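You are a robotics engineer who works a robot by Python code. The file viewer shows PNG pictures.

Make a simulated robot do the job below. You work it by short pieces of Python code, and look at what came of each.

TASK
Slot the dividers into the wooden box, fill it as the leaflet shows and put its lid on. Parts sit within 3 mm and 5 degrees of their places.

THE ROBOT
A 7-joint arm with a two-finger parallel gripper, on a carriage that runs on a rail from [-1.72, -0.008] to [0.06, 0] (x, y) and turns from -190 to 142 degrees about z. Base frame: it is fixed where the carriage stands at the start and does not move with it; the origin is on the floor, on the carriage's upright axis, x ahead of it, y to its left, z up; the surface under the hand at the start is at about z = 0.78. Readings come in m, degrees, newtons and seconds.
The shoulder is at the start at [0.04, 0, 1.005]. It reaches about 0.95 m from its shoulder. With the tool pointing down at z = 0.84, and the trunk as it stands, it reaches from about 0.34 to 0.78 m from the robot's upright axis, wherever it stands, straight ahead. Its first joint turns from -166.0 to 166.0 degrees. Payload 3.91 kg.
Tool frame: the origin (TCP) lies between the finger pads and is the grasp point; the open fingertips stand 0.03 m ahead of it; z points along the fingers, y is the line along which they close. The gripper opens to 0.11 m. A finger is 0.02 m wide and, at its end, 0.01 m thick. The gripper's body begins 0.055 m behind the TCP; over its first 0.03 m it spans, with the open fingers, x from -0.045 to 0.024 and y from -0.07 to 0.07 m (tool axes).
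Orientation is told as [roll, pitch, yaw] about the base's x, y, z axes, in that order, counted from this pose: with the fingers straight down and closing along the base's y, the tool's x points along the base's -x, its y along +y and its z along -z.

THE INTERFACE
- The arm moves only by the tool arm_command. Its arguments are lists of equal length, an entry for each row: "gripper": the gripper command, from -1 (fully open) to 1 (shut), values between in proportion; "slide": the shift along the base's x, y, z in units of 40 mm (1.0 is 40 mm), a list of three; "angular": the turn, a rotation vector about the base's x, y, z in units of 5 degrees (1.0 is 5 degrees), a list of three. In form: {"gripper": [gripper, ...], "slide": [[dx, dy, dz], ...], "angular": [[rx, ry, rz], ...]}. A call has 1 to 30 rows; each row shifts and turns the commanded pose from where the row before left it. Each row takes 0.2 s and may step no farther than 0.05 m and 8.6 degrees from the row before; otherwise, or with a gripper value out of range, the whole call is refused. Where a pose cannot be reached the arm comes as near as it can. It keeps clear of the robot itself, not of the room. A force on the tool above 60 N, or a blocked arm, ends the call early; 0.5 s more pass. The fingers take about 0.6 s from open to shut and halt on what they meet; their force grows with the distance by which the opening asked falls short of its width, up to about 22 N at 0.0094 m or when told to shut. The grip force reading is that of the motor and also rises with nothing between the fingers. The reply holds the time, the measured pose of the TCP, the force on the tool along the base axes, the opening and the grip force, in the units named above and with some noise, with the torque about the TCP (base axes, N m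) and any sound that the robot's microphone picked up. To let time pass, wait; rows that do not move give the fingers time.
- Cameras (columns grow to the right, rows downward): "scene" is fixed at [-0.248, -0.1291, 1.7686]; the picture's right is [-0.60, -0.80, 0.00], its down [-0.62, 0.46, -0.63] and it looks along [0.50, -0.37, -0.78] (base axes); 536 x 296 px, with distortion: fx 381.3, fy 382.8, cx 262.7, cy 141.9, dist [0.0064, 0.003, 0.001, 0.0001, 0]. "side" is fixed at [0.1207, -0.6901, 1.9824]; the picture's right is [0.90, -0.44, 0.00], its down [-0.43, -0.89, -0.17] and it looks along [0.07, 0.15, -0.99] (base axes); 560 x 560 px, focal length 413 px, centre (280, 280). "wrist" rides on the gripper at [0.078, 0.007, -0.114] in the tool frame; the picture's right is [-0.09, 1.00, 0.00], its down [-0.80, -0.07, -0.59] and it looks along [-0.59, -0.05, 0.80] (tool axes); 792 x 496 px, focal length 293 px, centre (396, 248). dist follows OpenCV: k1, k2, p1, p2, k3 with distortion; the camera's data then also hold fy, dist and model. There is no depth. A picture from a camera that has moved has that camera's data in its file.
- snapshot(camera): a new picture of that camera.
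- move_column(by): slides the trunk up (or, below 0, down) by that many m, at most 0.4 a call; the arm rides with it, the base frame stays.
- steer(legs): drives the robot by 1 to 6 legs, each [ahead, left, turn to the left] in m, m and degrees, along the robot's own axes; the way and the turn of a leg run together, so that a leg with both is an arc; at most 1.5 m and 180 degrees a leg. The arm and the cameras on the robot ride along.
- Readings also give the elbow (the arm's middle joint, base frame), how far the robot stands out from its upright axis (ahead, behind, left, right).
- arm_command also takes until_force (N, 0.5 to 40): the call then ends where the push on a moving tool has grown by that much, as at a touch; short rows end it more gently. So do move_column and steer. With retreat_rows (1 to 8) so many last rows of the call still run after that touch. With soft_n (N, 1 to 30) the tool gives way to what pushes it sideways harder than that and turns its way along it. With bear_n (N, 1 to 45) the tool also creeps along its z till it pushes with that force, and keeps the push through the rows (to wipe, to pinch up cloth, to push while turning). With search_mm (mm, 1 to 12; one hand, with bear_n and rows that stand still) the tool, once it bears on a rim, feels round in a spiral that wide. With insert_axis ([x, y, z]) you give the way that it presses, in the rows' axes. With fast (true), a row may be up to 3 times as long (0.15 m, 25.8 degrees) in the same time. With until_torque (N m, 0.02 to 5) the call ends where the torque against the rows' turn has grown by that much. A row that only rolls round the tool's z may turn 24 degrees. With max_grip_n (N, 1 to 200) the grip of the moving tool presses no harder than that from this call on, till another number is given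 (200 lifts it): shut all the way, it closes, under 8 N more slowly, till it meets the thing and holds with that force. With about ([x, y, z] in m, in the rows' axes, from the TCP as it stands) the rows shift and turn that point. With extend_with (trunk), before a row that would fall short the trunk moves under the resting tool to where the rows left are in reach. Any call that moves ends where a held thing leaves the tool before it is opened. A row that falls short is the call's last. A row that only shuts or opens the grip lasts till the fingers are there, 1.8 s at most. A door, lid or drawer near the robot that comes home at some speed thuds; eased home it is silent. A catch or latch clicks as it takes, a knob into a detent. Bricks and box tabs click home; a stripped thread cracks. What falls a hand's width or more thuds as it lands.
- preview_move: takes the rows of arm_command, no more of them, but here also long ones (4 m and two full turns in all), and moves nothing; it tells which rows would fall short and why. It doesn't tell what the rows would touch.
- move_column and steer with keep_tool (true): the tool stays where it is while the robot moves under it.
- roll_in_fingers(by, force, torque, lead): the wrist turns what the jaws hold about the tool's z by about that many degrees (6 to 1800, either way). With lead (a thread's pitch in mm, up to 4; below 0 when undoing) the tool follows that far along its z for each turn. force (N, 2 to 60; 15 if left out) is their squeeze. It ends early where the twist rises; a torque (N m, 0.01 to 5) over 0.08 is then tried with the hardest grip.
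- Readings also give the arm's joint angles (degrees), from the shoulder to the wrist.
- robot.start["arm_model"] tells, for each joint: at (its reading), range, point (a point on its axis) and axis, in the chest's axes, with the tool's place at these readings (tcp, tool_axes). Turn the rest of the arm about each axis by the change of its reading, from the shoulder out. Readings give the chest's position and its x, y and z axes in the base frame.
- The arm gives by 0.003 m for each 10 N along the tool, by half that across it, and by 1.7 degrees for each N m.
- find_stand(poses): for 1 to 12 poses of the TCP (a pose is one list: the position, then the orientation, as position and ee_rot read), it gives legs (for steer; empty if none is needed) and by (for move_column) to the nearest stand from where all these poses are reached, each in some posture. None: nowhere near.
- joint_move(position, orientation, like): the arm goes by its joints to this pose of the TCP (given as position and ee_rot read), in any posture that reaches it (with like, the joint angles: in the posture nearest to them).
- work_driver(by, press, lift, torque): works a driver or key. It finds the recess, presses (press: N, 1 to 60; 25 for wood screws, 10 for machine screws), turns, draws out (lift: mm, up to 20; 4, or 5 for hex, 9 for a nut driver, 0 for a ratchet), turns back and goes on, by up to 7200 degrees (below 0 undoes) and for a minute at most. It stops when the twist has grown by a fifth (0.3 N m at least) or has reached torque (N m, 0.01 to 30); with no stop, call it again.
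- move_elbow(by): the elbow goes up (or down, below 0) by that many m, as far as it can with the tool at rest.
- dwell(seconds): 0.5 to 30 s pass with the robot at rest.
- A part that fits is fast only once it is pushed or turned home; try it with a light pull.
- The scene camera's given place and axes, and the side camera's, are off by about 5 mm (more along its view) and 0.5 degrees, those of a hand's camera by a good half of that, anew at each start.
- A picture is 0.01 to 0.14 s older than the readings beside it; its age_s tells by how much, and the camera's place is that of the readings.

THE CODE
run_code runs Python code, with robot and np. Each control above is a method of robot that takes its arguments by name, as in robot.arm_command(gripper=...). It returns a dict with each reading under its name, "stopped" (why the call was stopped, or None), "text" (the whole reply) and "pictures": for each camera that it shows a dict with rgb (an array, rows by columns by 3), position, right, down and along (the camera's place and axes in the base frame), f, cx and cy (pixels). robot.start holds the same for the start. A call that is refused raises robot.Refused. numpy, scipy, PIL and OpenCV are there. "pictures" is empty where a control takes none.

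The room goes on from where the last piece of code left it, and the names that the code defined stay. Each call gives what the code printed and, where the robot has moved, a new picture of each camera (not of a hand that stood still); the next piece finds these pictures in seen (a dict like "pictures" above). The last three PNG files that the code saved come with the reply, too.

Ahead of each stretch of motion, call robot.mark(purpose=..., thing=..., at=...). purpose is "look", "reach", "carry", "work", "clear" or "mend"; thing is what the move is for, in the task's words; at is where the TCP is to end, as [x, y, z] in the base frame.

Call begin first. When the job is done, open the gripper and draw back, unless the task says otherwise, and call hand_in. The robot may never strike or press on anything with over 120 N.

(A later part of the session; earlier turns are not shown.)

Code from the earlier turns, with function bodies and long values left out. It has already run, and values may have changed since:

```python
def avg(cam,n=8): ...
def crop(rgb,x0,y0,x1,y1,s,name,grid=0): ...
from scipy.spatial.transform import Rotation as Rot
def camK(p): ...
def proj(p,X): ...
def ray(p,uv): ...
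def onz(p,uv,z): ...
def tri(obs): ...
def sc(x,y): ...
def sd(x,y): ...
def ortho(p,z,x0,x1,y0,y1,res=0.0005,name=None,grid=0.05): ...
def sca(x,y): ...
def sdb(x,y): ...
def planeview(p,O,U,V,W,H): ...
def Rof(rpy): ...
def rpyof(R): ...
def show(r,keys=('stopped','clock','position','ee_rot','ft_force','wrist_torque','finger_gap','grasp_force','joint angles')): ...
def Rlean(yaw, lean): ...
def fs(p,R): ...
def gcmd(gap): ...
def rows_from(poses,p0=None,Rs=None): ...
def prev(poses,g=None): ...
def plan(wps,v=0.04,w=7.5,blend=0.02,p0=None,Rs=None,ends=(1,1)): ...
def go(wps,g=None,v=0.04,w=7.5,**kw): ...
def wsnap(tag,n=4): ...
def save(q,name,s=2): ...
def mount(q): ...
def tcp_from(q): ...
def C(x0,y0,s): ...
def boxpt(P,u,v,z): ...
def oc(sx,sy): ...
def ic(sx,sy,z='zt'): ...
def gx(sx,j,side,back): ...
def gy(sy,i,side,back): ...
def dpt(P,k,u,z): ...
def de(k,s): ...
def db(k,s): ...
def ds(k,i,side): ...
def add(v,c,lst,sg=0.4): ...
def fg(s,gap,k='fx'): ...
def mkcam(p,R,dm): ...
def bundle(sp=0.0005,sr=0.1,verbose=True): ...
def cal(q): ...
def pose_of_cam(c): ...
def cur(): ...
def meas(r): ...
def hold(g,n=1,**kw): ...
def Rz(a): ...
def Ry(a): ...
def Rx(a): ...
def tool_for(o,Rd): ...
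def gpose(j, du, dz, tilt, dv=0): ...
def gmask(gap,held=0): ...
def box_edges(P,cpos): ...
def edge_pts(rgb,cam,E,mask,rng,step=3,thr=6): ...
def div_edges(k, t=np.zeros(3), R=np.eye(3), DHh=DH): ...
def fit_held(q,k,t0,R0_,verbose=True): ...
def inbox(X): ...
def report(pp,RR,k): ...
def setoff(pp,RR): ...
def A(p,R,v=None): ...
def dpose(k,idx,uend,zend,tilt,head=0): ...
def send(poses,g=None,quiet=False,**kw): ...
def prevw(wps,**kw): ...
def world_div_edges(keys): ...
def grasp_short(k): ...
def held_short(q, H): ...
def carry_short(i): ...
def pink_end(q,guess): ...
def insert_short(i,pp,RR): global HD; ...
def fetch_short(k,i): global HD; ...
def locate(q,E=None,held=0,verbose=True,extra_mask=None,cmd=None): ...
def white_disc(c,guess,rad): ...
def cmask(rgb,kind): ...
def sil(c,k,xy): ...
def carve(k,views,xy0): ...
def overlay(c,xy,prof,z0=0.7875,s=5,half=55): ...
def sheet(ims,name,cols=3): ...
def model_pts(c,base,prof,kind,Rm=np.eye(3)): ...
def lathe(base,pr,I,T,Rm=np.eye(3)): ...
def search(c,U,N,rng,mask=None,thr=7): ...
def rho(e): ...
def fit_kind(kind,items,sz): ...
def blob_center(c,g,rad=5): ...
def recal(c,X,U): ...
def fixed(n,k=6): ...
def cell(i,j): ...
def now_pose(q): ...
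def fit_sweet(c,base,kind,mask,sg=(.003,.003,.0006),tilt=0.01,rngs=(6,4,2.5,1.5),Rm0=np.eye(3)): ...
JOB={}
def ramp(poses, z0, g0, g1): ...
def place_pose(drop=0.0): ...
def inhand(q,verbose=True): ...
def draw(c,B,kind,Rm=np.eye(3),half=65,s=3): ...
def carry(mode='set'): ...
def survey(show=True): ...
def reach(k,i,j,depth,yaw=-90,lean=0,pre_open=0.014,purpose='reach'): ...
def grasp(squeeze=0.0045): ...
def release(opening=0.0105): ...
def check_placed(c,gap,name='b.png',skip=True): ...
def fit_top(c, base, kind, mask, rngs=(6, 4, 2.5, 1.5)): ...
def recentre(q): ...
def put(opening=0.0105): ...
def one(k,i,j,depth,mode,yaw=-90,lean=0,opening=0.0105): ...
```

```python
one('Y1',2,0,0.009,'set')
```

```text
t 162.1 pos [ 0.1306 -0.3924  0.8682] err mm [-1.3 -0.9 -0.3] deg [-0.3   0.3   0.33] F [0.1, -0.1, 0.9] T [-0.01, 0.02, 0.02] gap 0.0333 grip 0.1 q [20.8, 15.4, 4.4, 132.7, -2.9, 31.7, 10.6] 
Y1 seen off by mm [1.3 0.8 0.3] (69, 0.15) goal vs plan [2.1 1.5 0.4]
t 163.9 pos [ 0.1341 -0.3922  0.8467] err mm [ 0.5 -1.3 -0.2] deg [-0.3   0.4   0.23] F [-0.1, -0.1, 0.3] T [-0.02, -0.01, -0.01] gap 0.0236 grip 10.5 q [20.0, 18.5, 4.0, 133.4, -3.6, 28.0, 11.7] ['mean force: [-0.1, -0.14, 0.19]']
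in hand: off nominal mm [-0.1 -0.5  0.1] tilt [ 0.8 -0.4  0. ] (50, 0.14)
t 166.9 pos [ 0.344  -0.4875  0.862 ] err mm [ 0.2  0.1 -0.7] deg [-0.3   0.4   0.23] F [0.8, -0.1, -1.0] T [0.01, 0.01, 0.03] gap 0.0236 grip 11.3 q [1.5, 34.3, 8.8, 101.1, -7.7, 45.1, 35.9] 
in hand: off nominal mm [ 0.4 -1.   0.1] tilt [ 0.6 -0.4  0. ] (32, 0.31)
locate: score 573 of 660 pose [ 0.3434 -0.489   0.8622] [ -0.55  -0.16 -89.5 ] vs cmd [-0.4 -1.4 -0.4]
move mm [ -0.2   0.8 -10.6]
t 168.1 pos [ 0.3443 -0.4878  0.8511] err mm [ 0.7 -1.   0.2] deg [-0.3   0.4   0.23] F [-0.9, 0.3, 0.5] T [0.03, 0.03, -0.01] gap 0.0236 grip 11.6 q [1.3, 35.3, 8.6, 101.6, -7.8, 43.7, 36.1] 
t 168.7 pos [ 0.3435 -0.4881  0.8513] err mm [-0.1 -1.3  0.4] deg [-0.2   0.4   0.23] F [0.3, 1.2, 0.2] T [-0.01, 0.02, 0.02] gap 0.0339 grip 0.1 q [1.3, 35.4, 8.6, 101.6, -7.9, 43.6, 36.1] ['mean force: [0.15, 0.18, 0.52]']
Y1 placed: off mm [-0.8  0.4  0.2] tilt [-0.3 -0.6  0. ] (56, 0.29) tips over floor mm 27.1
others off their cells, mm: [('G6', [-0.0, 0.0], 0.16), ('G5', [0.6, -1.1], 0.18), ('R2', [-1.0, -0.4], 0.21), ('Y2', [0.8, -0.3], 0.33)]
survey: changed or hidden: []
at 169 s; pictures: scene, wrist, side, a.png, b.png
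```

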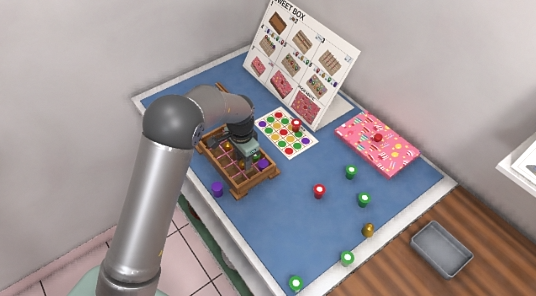

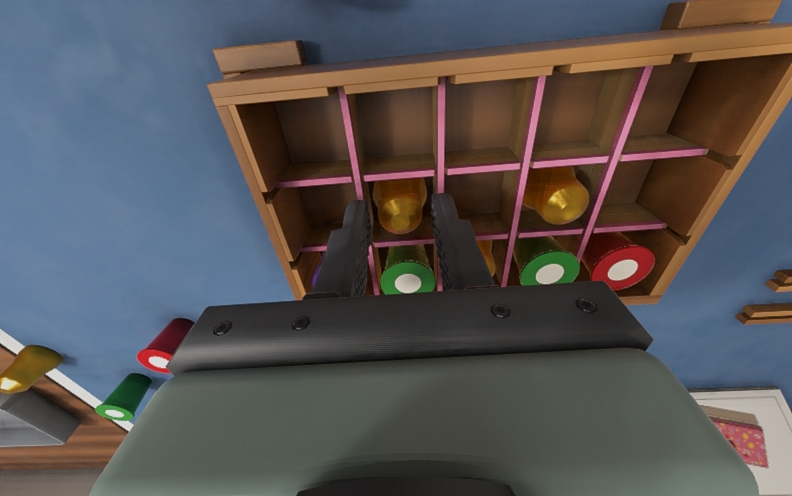

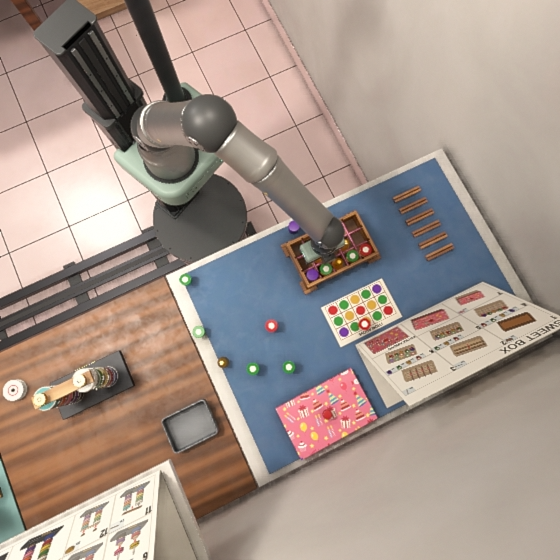

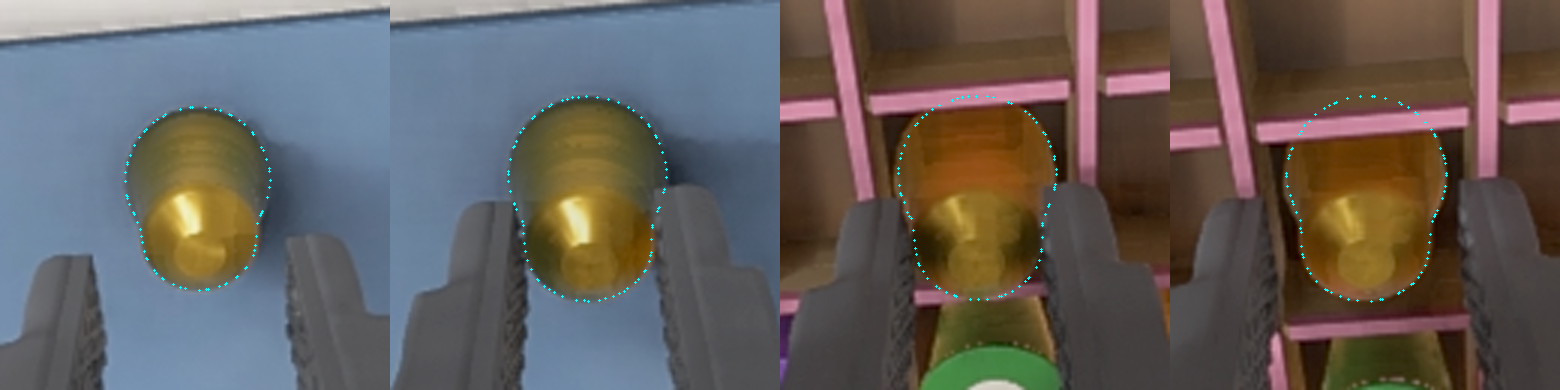

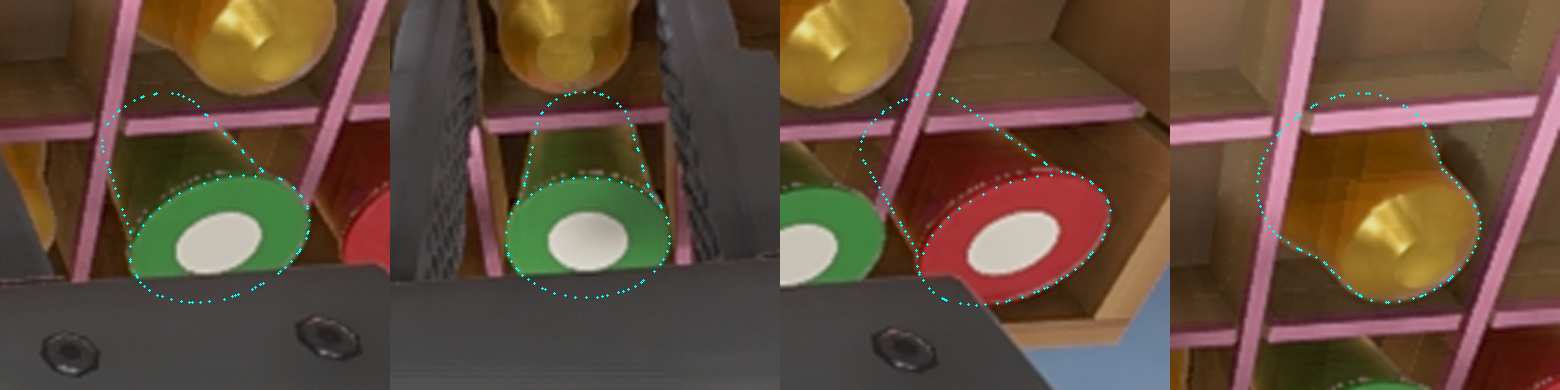

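```python
one('R3',3,0,0.0042,'top',lean=-7)
```

```text
t 171.0 pos [ 0.3716 -0.7164  0.8699] err mm [-0.4 -0.8  0.6] deg [-0.2   0.3   0.39] F [-0.8, 0.9, -0.4] T [0.02, -0.01, 0.01] gap 0.0458 grip 0.0 q [3.2, 65.0, 5.9, 40.0, -9.0, 68.8, 26.5] 
R3 seen off by mm [0.9 0.  0.6] (84, 0.49) goal vs plan [1.6 0.4 0.5]
t 173.0 pos [ 0.3727 -0.7171  0.8517] err mm [-0.4 -0.8 -0.8] deg [-0.2   0.3   0.39] F [0.3, 0.2, -0.5] T [-0.03, 0.02, 0.0] gap 0.033 grip 10.2 q [3.1, 66.3, 5.7, 40.3, -9.1, 67.3, 26.7] ['mean force: [0.02, 0.02, 0.14]']
in hand: off nominal mm [0.1 0.4 0.3] tilt [-0.6  0.8  0. ] (68, 0.31)
t 176.0 pos [ 0.386  -0.4858  0.8696] err mm [-0.5 -1.1 -0.9] deg [-0.2   0.3   0.39] F [0.1, 1.1, 0.1] T [0.03, -0.03, 0.02] gap 0.033 grip 9.3 q [-6.6, 33.5, 5.4, 101.0, -11.4, 40.5, 44.0] 
in hand: off nominal mm [-0.3  0.6  0.2] tilt [-0.9  0.6  0. ] (60, 0.34)
locate: score 590 of 721 pose [ 0.386  -0.486   0.8695] [ -0.23  -7.03 -89.46] vs cmd [-0.6 -1.3 -1. ]
move mm [ 1.   0.3 -7. ]
t 177.2 pos [ 0.3878 -0.4852  0.8634] err mm [ 0.3 -0.8 -0.2] deg [-0.2   0.3   0.39] F [0.5, 0.2, -0.2] T [-0.02, -0.02, -0.03] gap 0.033 grip 9.2 q [-6.9, 34.1, 5.2, 101.2, -11.5, 39.7, 44.3] 
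t 177.8 pos [ 0.3879 -0.4853  0.8632] err mm [ 0.4 -0.9 -0.4] deg [-0.2   0.3   0.39] F [-0.5, -0.3, -0.2] T [0.03, 0.0, -0.02] gap 0.044 grip 0.1 q [-6.9, 34.2, 5.2, 101.2, -11.5, 39.6, 44.3] ['mean force: [-0.38, 0.19, -0.03]']
R3 placed: off mm [0.6 1.1 0.3] tilt [-1.1  0.7  0. ] (66, 0.46) tips over floor mm 39.8
others off their cells, mm: [('Y3', [0.1, -0.1], 0.27), ('P2', [0.1, -0.0], 0.33), ('R2', [-0.8, -0.4], 0.32)]
survey: changed or hidden: []
at 178 s; pictures: scene, wrist, side, a.png, b.png
```

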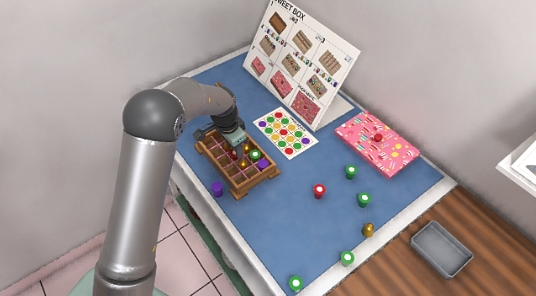

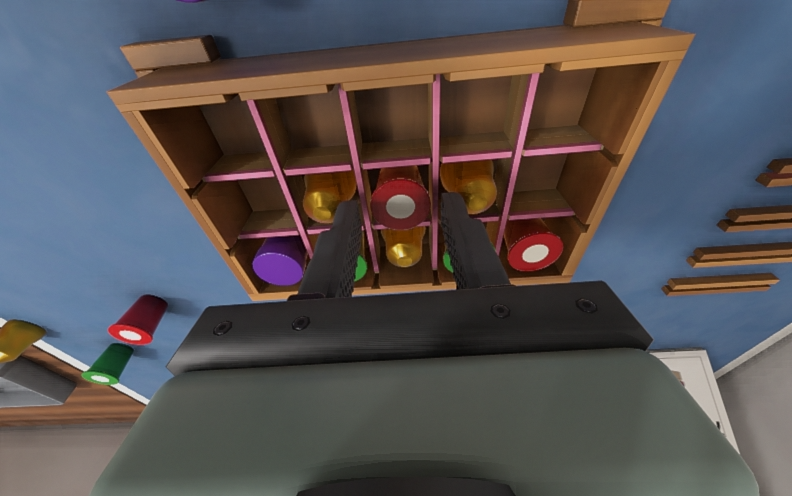

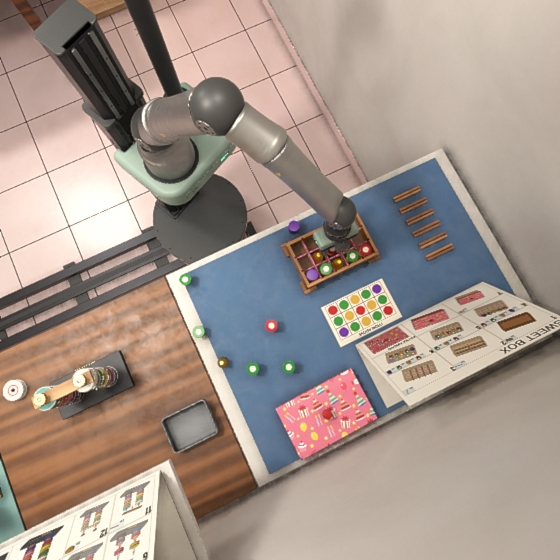

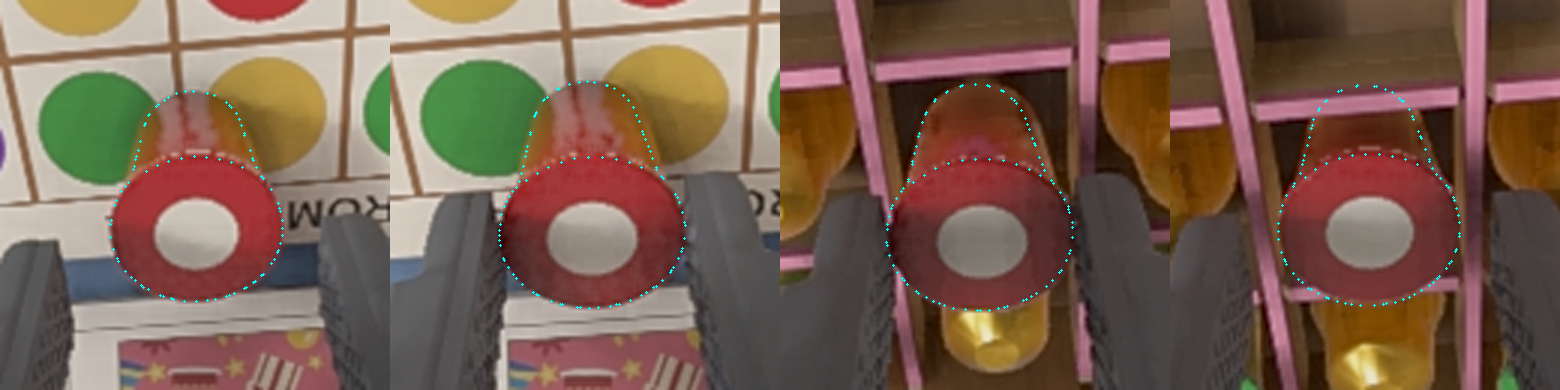

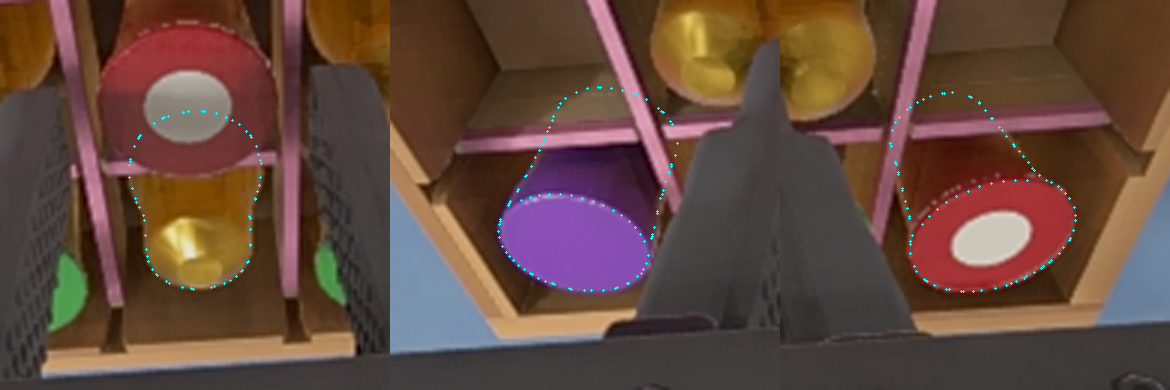

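```python
one('G4',5,0,0.0042,'rim')
```

```text
t 180.6 pos [ 0.1292 -0.7349  0.868 ] err mm [-1.  -1.1 -0.5] deg [-0.4   0.1   0.03] F [-0.5, 0.1, 0.1] T [-0.04, -0.02, 0.01] gap 0.044 grip 0.0 q [23.9, 60.1, 6.7, 49.9, -6.4, 69.9, 6.5] 
G4 seen off by mm [0.6 0.3 0.4] (85, 0.22) goal vs plan [1.  0.9 0.6]
t 182.2 pos [ 0.1315 -0.7357  0.8512] err mm [ 0.8 -1.8 -0.7] deg [-0.4   0.2   0.03] F [-1.5, 0.1, -0.5] T [0.0, 0.04, -0.01] gap 0.033 grip 8.8 q [23.7, 61.1, 6.5, 50.6, -6.4, 68.2, 6.7] ['mean force: [-0.27, 0.1, 0.15]']
in hand: off nominal mm [0.2 0.  0.2] tilt [ 0.6 -0.4  0. ] (68, 0.17)
t 186.3 pos [ 0.4715 -0.4875  0.8718] err mm [-1.   0.1 -0.9] deg [-0.5   0.2   0.03] F [-0.4, 0.3, -0.4] T [0.02, -0.01, -0.03] gap 0.033 grip 8.9 q [-10.4, 42.8, 8.3, 83.1, -7.5, 54.4, 45.8] 
in hand: off nominal mm [0.1 0.1 0.2] tilt [0.7 0.2 0. ] (68, 0.32)
locate: score 445 of 565 pose [ 0.4717 -0.4891  0.8719] [ -0.13  -0.33 -89.7 ] vs cmd [-0.8 -1.6 -0.9]
move mm [ 0.7  0.5 -7.1]
t 187.4 pos [ 0.4744 -0.4876  0.8656] err mm [ 1.2 -0.6 -0. ] deg [-0.5   0.2   0.03] F [-0.2, -0.1, 1.0] T [-0.02, 0.01, -0.03] gap 0.033 grip 8.8 q [-10.6, 43.3, 8.2, 83.3, -7.5, 53.7, 46.0] 
t 188.0 pos [ 0.4744 -0.4875  0.8656] err mm [ 1.2 -0.5 -0. ] deg [-0.5   0.2   0.03] F [-0.9, 0.0, -0.4] T [-0.01, 0.03, 0.02] gap 0.0439 grip 0.1 q [-10.6, 43.3, 8.2, 83.3, -7.5, 53.7, 46.0] ['mean force: [0.19, 0.3, 0.28]']
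G4 placed: off mm [0.8 0.4 0.2] tilt [-0.5 -1.7  0. ] (67, 0.22) tips over floor mm 42.6
others off their cells, mm: [('G5', [0.5, -1.2], 0.24), ('Y3', [-0.4, -0.6], 0.2), ('P2', [0.0, -0.4], 0.32), ('R2', [-0.9, -1.3], 0.34), ('Y1', [-2.0, 0.4], 0.5), ('R3', [0.5, 0.9], 0.21)]
survey: changed or hidden: []
at 188 s; pictures: scene, wrist, side, a.png, b.png
```

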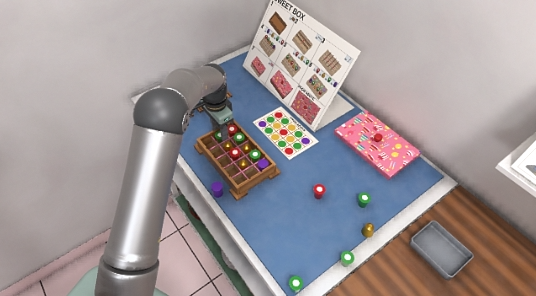

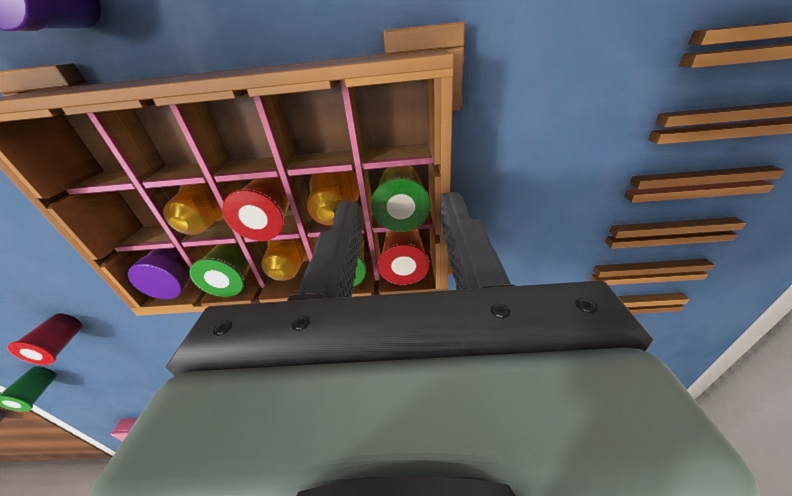

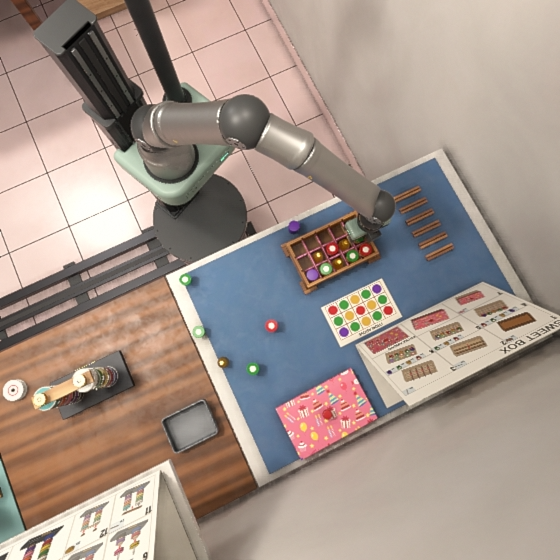

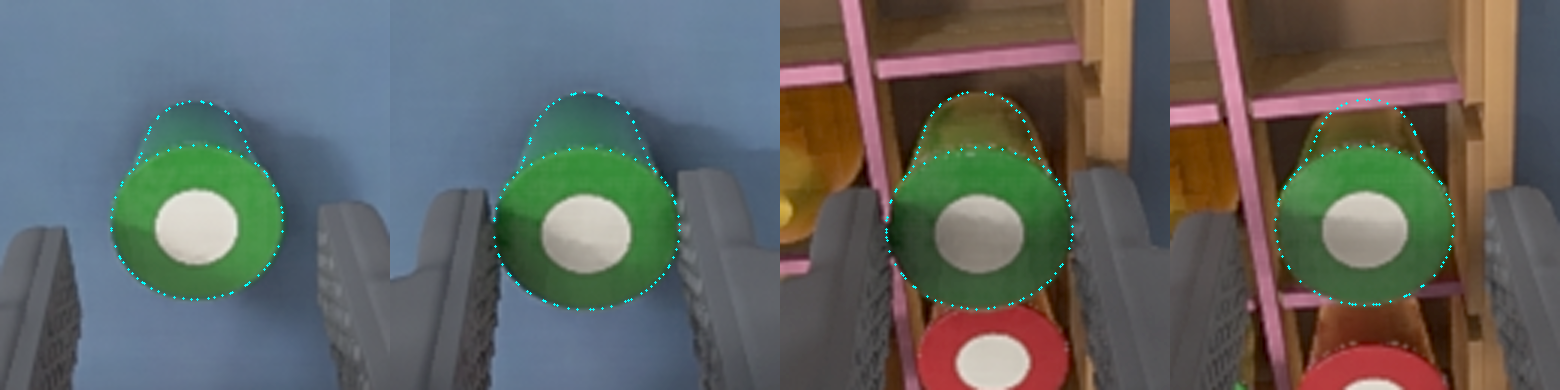

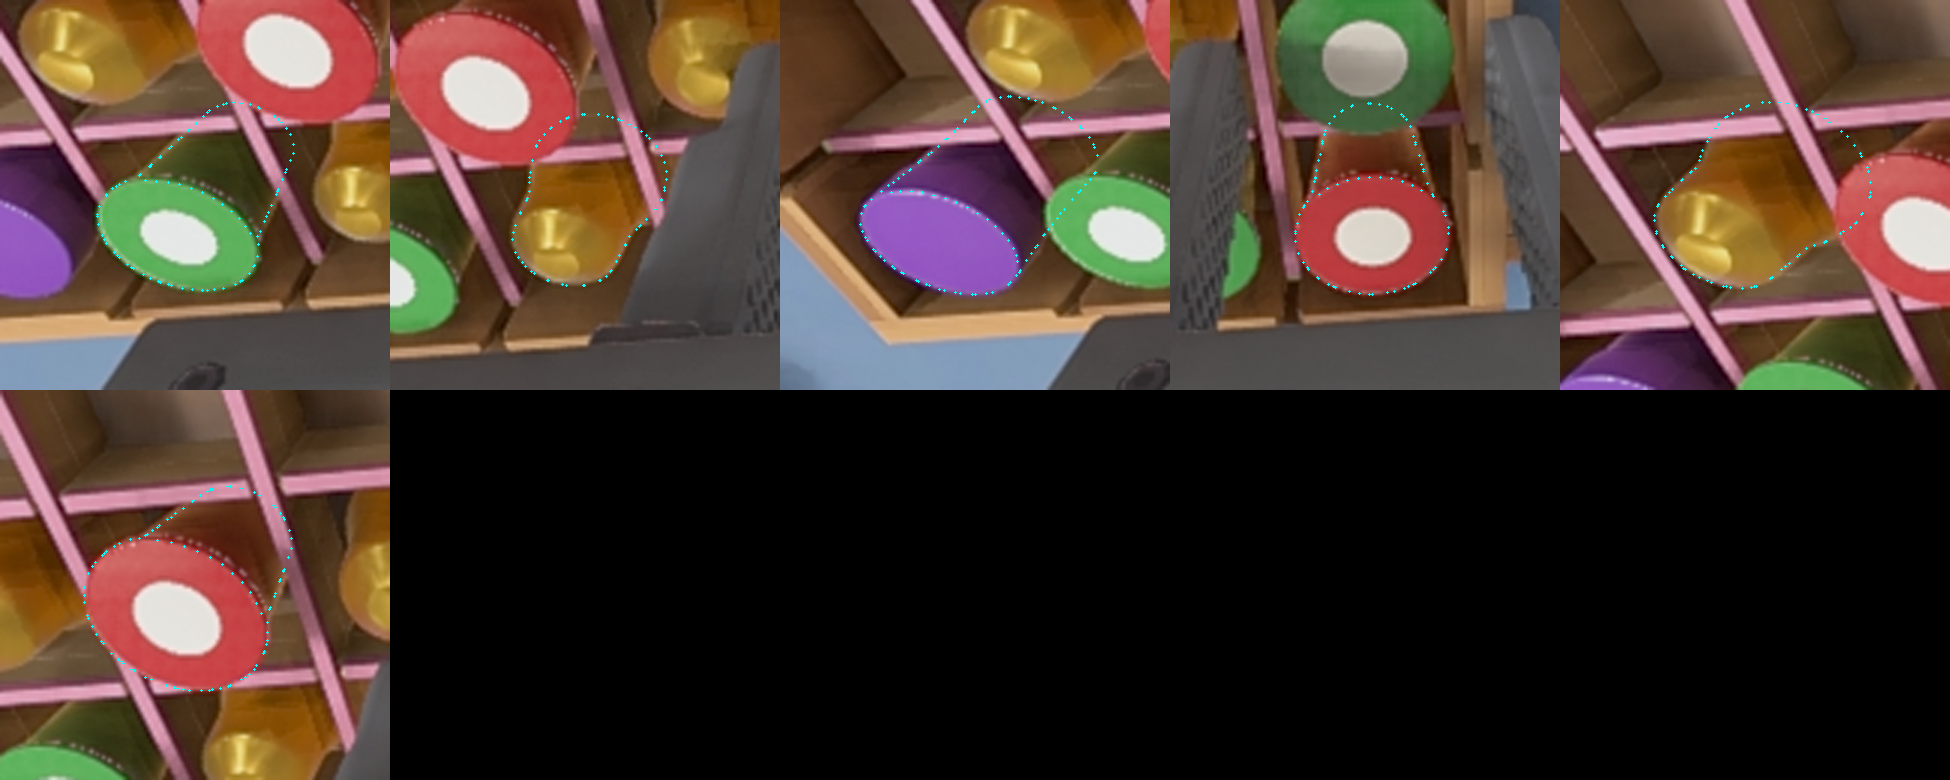

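```python
one('G3',1,0,0.0042,'rim')
```

```text
t 191.5 pos [ 0.0392 -0.695   0.8677] err mm [-0.4  1.  -0.8] deg [-0.4   0.2   0.03] F [0.1, -0.5, 0.7] T [0.0, 0.04, 0.02] gap 0.0439 grip 0.0 q [32.7, 52.4, 7.5, 65.4, -6.9, 62.2, 0.0] 
G3 seen off by mm [0.1 0.9 0.3] (84, 0.16) goal vs plan [0.5 1.  1.1]
t 193.4 pos [ 0.039  -0.6961  0.8517] err mm [-0.6 -0.1 -0.7] deg [-0.4   0.2   0.13] F [-0.7, -0.2, 1.2] T [-0.01, 0.02, -0.02] gap 0.0331 grip 8.7 q [32.5, 53.6, 7.3, 65.9, -7.0, 60.5, 0.2] ['mean force: [-0.14, 0.11, 0.51]']
in hand: off nominal mm [0.2 0.  0.2] tilt [ 0.5 -0.1  0. ] (72, 0.21)
t 196.8 pos [ 0.3001 -0.4892  0.8714] err mm [-0.4 -0.8 -1.3] deg [-0.4   0.1   0.13] F [-0.4, -0.6, -0.1] T [0.01, 0.02, 0.01] gap 0.0331 grip 8.7 q [6.9, 31.0, 10.0, 105.5, -7.9, 43.8, 32.3] 
in hand: off nominal mm [0.1 0.2 0.3] tilt [0.6 0.2 0. ] (74, 0.6)
locate: score 463 of 566 pose [ 0.2996 -0.4886  0.871 ] [ -0.18  -0.22 -89.71] vs cmd [-0.8 -0.2 -1.8]
move mm [ 0.8 -0.9 -6.2]
t 197.9 pos [ 0.3017 -0.4897  0.8665] err mm [ 0.4 -0.4 -0. ] deg [-0.4   0.1   0.13] F [-0.1, 0.0, 0.2] T [0.0, -0.01, -0.01] gap 0.0331 grip 9.0 q [6.7, 31.7, 9.8, 105.4, -8.1, 43.2, 32.5] 
t 198.5 pos [ 0.3017 -0.4897  0.8665] err mm [ 0.4 -0.4 -0. ] deg [-0.4   0.1   0.13] F [-1.0, -0.1, 0.1] T [-0.03, -0.04, 0.0] gap 0.0439 grip 0.0 q [6.7, 31.7, 9.8, 105.4, -8.1, 43.2, 32.5] ['mean force: [0.06, -0.15, -0.14]']
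G3 placed: off mm [ 0.9 -0.3  0.3] tilt [-0.8 -1.   0. ] (73, 0.26) tips over floor mm 43.2
others off their cells, mm: [('G6', [-0.2, -0.6], 0.28), ('Y3', [0.9, 0.0], 0.29), ('P2', [0.5, -1.2], 0.34), ('R2', [-1.2, -0.7], 0.2), ('Y2', [1.0, -0.4], 0.34), ('R3', [0.6, 1.0], 0.36), ('G4', [0.3, 0.3], 0.33)]
survey: changed or hidden: []
at 199 s; pictures: scene, wrist, side, a.png, b.png
```

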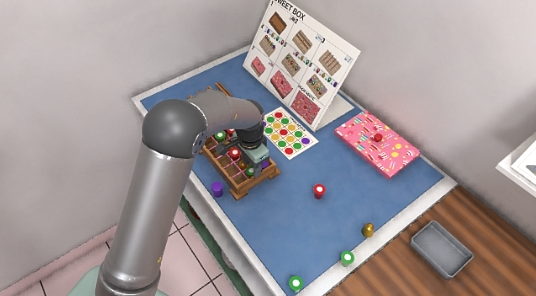

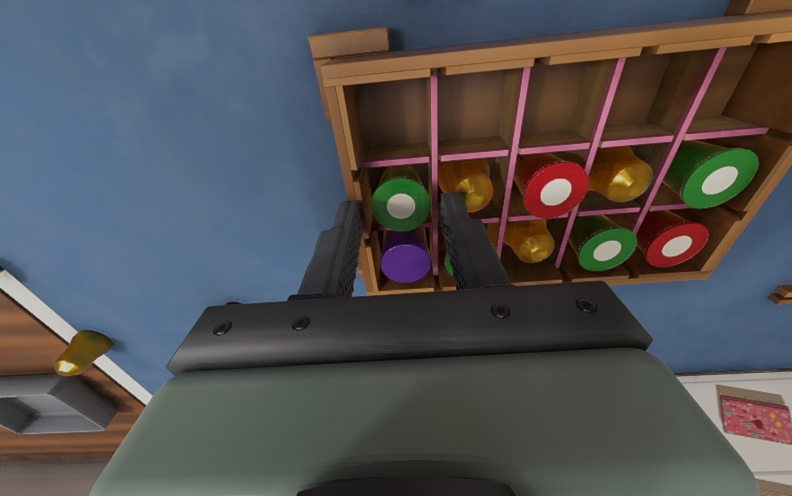

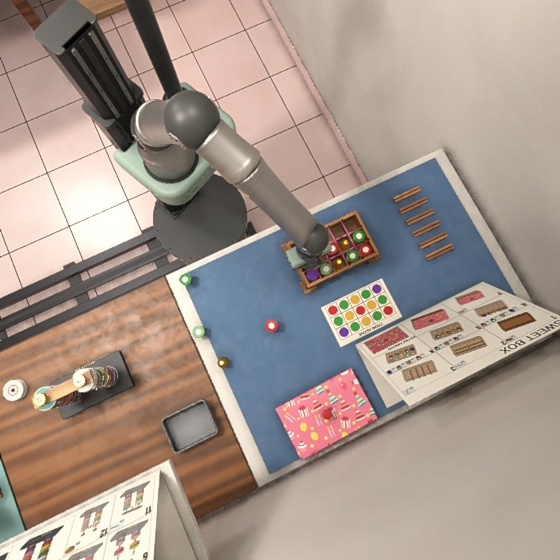

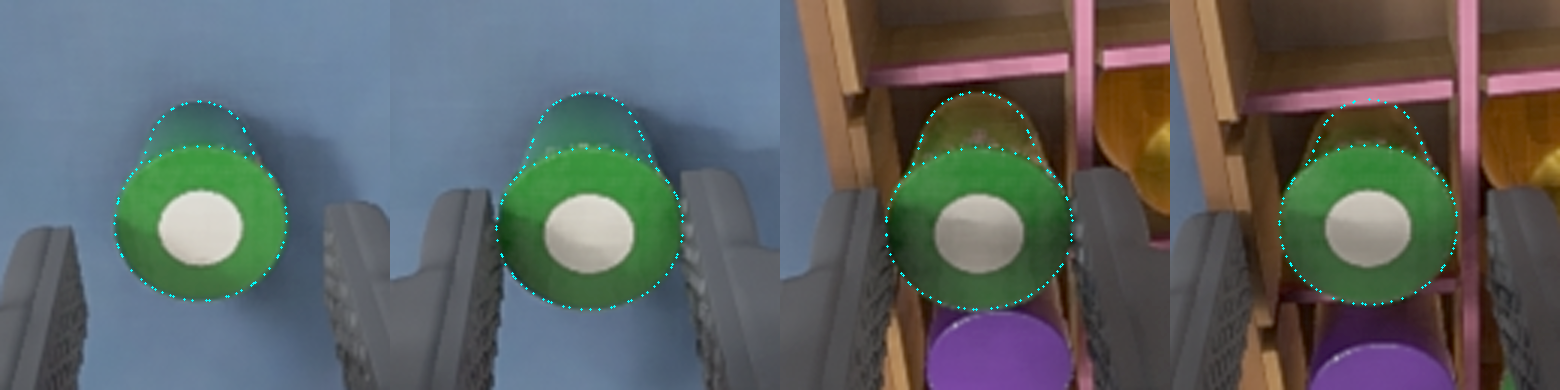

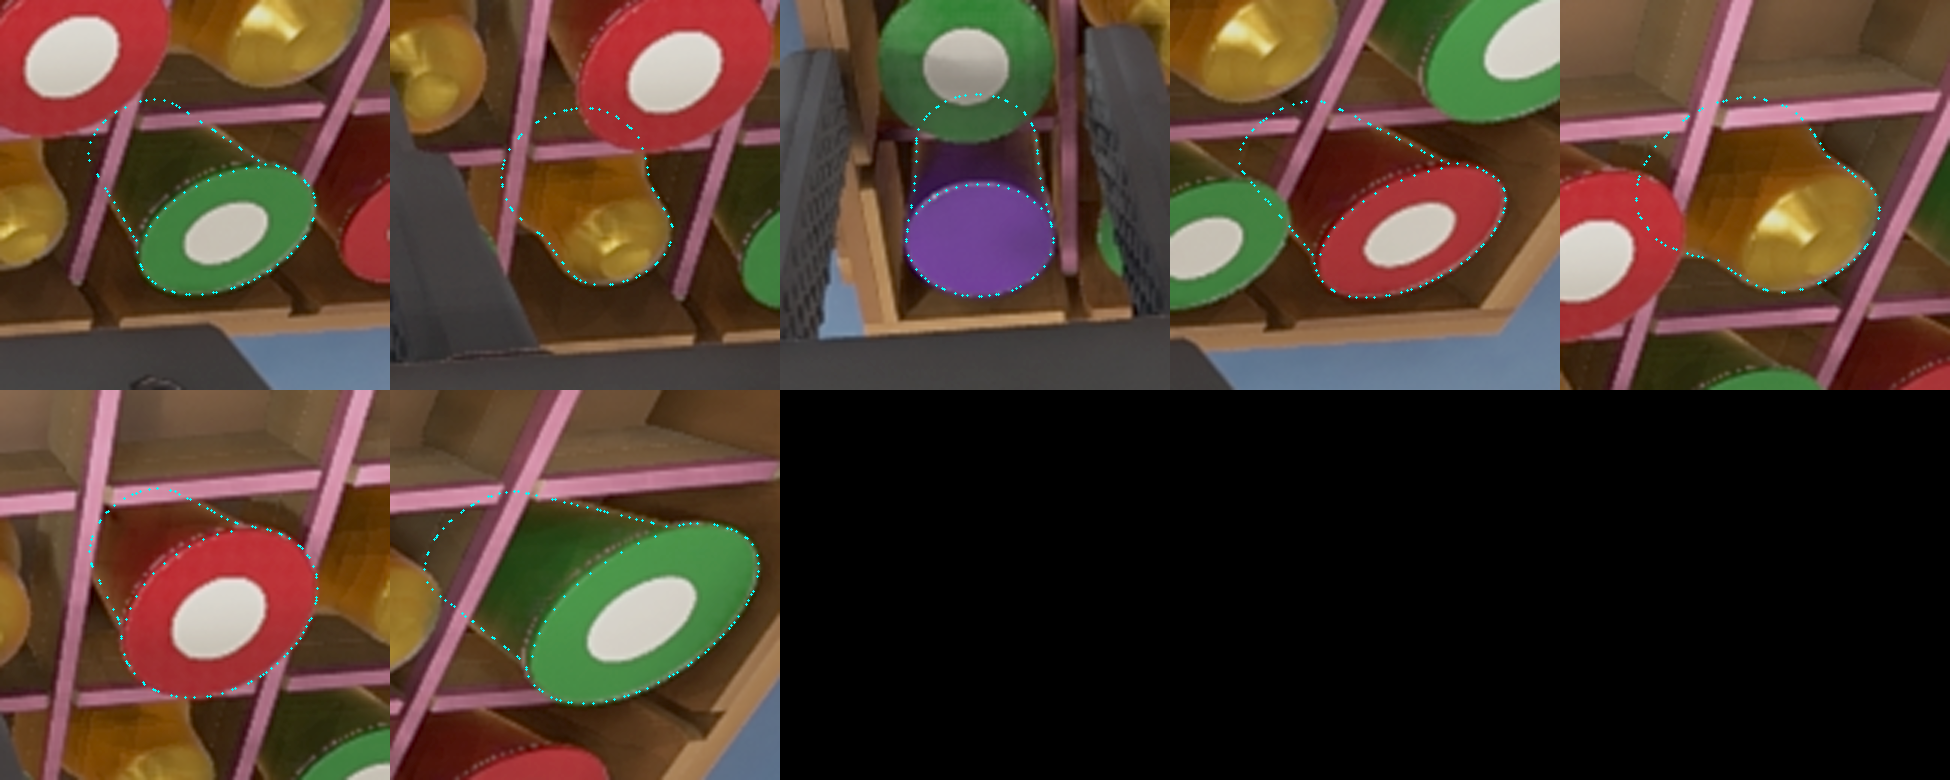

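```python
one('Y4',3,1,0.009,'set')
```

```text
t 201.4 pos [-0.0318 -0.6442  0.8692] err mm [-1.  -0.5  0.7] deg [-0.4   0.1   0.13] F [-0.5, -0.2, -0.5] T [-0.02, 0.01, 0.02] gap 0.0361 grip 0.0 q [40.1, 45.6, 7.3, 78.6, -6.4, 55.8, -6.5] 
Y4 seen off by mm [ 0.4 -0.5  0.4] (67, 0.26) goal vs plan [0.9 0.1 0.5]
t 203.2 pos [-0.0315 -0.6445  0.8463] err mm [-1.1  0.  -0.7] deg [-0.4   0.1   0.13] F [-0.7, -0.2, 1.2] T [0.01, 0.02, -0.03] gap 0.0234 grip 10.3 q [39.8, 47.3, 7.0, 79.1, -6.6, 53.5, -6.2] ['mean force: [0.2, 0.16, 0.62]']
in hand: off nominal mm [ 0.1 -0.4  0.1] tilt [ 1.  -0.9  0. ] (53, 0.2)
t 207.5 pos [ 0.3877 -0.4441  0.8612] err mm [ 1.2  0.5 -1.4] deg [-0.4   0.1   0.13] F [0.4, 0.4, 0.6] T [-0.02, -0.01, 0.01] gap 0.0234 grip 10.6 q [-2.2, 33.3, 12.6, 104.1, -10.6, 43.5, 45.4] 
in hand: off nominal mm [-0.1 -1.  -0. ] tilt [-0.4 -0.2  0. ] (32, 0.7)
locate: score 378 of 416 pose [ 0.387  -0.4445  0.8607] [ -0.21  -0.33 -89.71] vs cmd [ 0.6  0.1 -1.9]
move mm [-0.6 -0.2 -9. ]
t 209.3 pos [ 0.386  -0.4436  0.8529] err mm [0.1 1.2 0. ] deg [-0.4   0.2   0.13] F [0.2, 0.3, 0.6] T [0.02, 0.04, -0.02] gap 0.0234 grip 10.0 q [-2.3, 34.2, 12.2, 104.4, -10.8, 42.4, 45.5] ['touch in row 5 of 5']
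t 209.9 pos [ 0.386  -0.4436  0.8529] err mm [0.1 1.2 0. ] deg [-0.4   0.2   0.13] F [0.2, 0.4, 1.4] T [-0.01, 0.03, -0.02] gap 0.0334 grip 0.0 q [-2.3, 34.2, 12.2, 104.4, -10.9, 42.4, 45.5] ['mean force: [-0.51, -0.06, 0.43]']
Y4 placed: off mm [-0.4  0.9  0.1] tilt [-0.7 -0.   0. ] (49, 0.34) tips over floor mm 28.3
others off their cells, mm: [('R3', [0.4, 1.3], 0.14), ('G4', [0.5, 0.8], 0.14), ('G3', [1.0, 0.2], 0.19)]
survey: changed or hidden: []
at 210 s; pictures: scene, wrist, side, a.png, b.png
```

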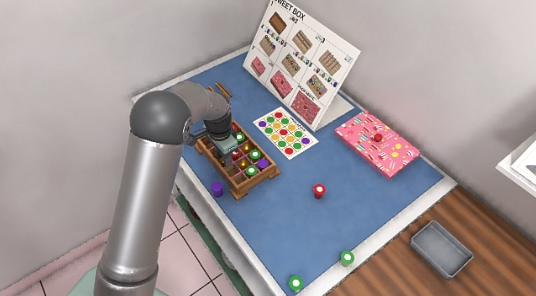

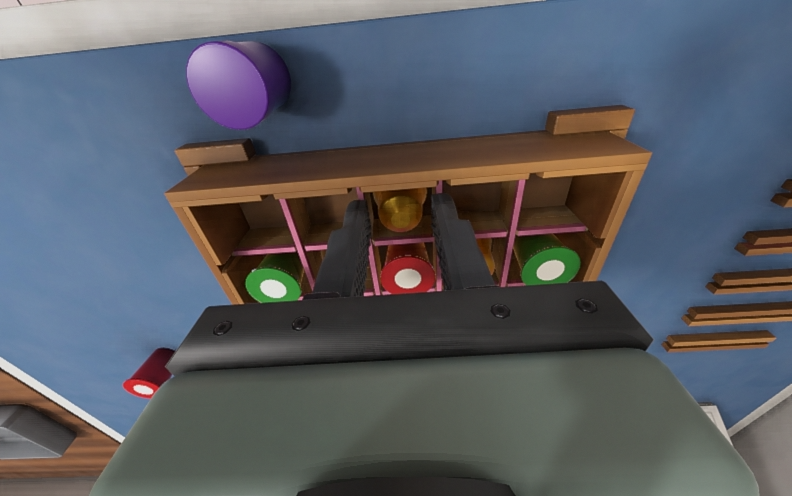

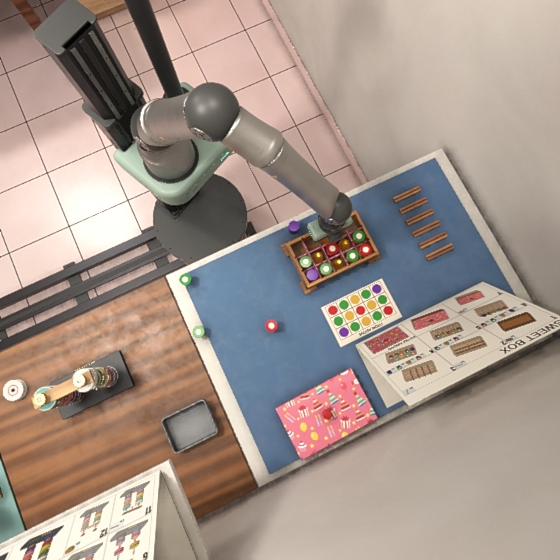

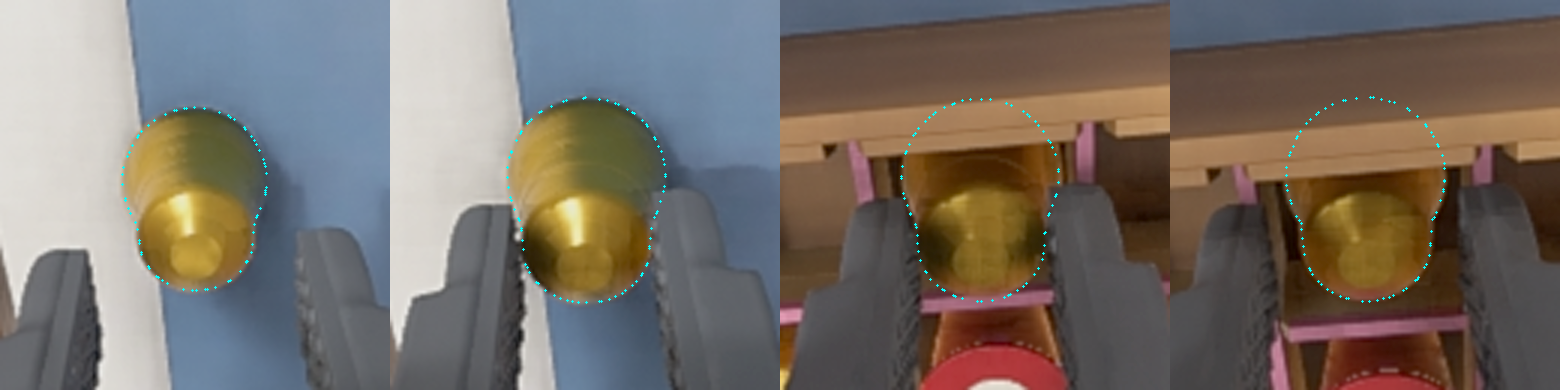

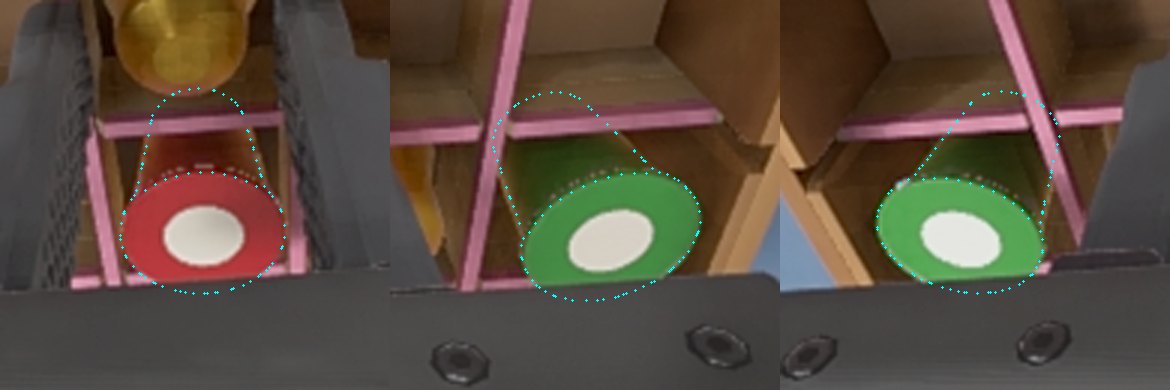

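```python
one('G2',4,1,0.0042,'top')
```

```text
t 213.4 pos [-0.0557 -0.5375  0.8579] err mm [ 0.6  0.4 -0.6] deg [-0.5   0.1   0.13] F [-0.3, 0.2, 0.3] T [0.06, 0.0, 0.0] gap 0.0455 grip 0.0 q [46.1, 34.1, 7.5, 102.8, -6.2, 43.0, -10.4] 
G2 seen off by mm [ 0.1 -0.5  0.7] (79, 0.25) goal vs plan [ 0.1 -0.2  1.2]
t 215.2 pos [-0.0562 -0.54    0.842 ] err mm [ 0.5 -0.9 -0.5] deg [-0.5   0.1   0.13] F [0.5, 0.2, 0.4] T [-0.01, 0.0, -0.01] gap 0.0331 grip 9.7 q [45.8, 35.8, 7.2, 102.8, -6.5, 41.3, -10.2] ['mean force: [-0.21, -0.01, 0.18]']
in hand: off nominal mm [0.2 0.4 0.4] tilt [ 0.2 -1.4  0. ] (67, 0.21)
t 219.6 pos [ 0.4316 -0.4444  0.8685] err mm [ 2.3  0.8 -1. ] deg [-0.5   0.1   0.13] F [-0.3, 0.0, -0.3] T [0.0, -0.04, -0.02] gap 0.0331 grip 10.0 q [-4.6, 36.2, 14.8, 98.0, -12.5, 47.2, 50.2] 
in hand: off nominal mm [0.1 0.1 0.1] tilt [-0.9 -1.   0. ] (62, 0.56)
locate: score 346 of 393 pose [ 0.4297 -0.445   0.8672] [ -0.14  -0.4  -89.69] vs cmd [ 0.4  0.2 -2.3]
move mm [-0.7 -0.5 -5.7]
t 220.7 pos [ 0.4298 -0.4449  0.8631] err mm [ 1.2  0.8 -0.8] deg [-0.5   0.1   0.13] F [-0.1, -0.1, -1.4] T [-0.04, -0.01, 0.0] gap 0.0331 grip 9.8 q [-4.6, 36.6, 14.7, 98.2, -12.6, 46.5, 50.1] 
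t 221.2 pos [ 0.4298 -0.4449  0.8631] err mm [ 1.2  0.8 -0.8] deg [-0.5   0.1   0.13] F [-0.2, 0.5, 0.0] T [0.04, 0.0, -0.03] gap 0.044 grip 0.1 q [-4.6, 36.6, 14.6, 98.2, -12.7, 46.5, 50.1] ['mean force: [0.11, -0.13, -0.16]']
G2 placed: off mm [-0.5  0.9  0.2] tilt [ 0.3 -0.4  0. ] (65, 0.41) tips over floor mm 38.9
others off their cells, mm: [('Y2', [-0.0, -3.4], 0.58), ('G3', [0.9, -0.4], 0.23)]
survey: changed or hidden: []
at 221 s; pictures: scene, wrist, side, a.png, b.png
```

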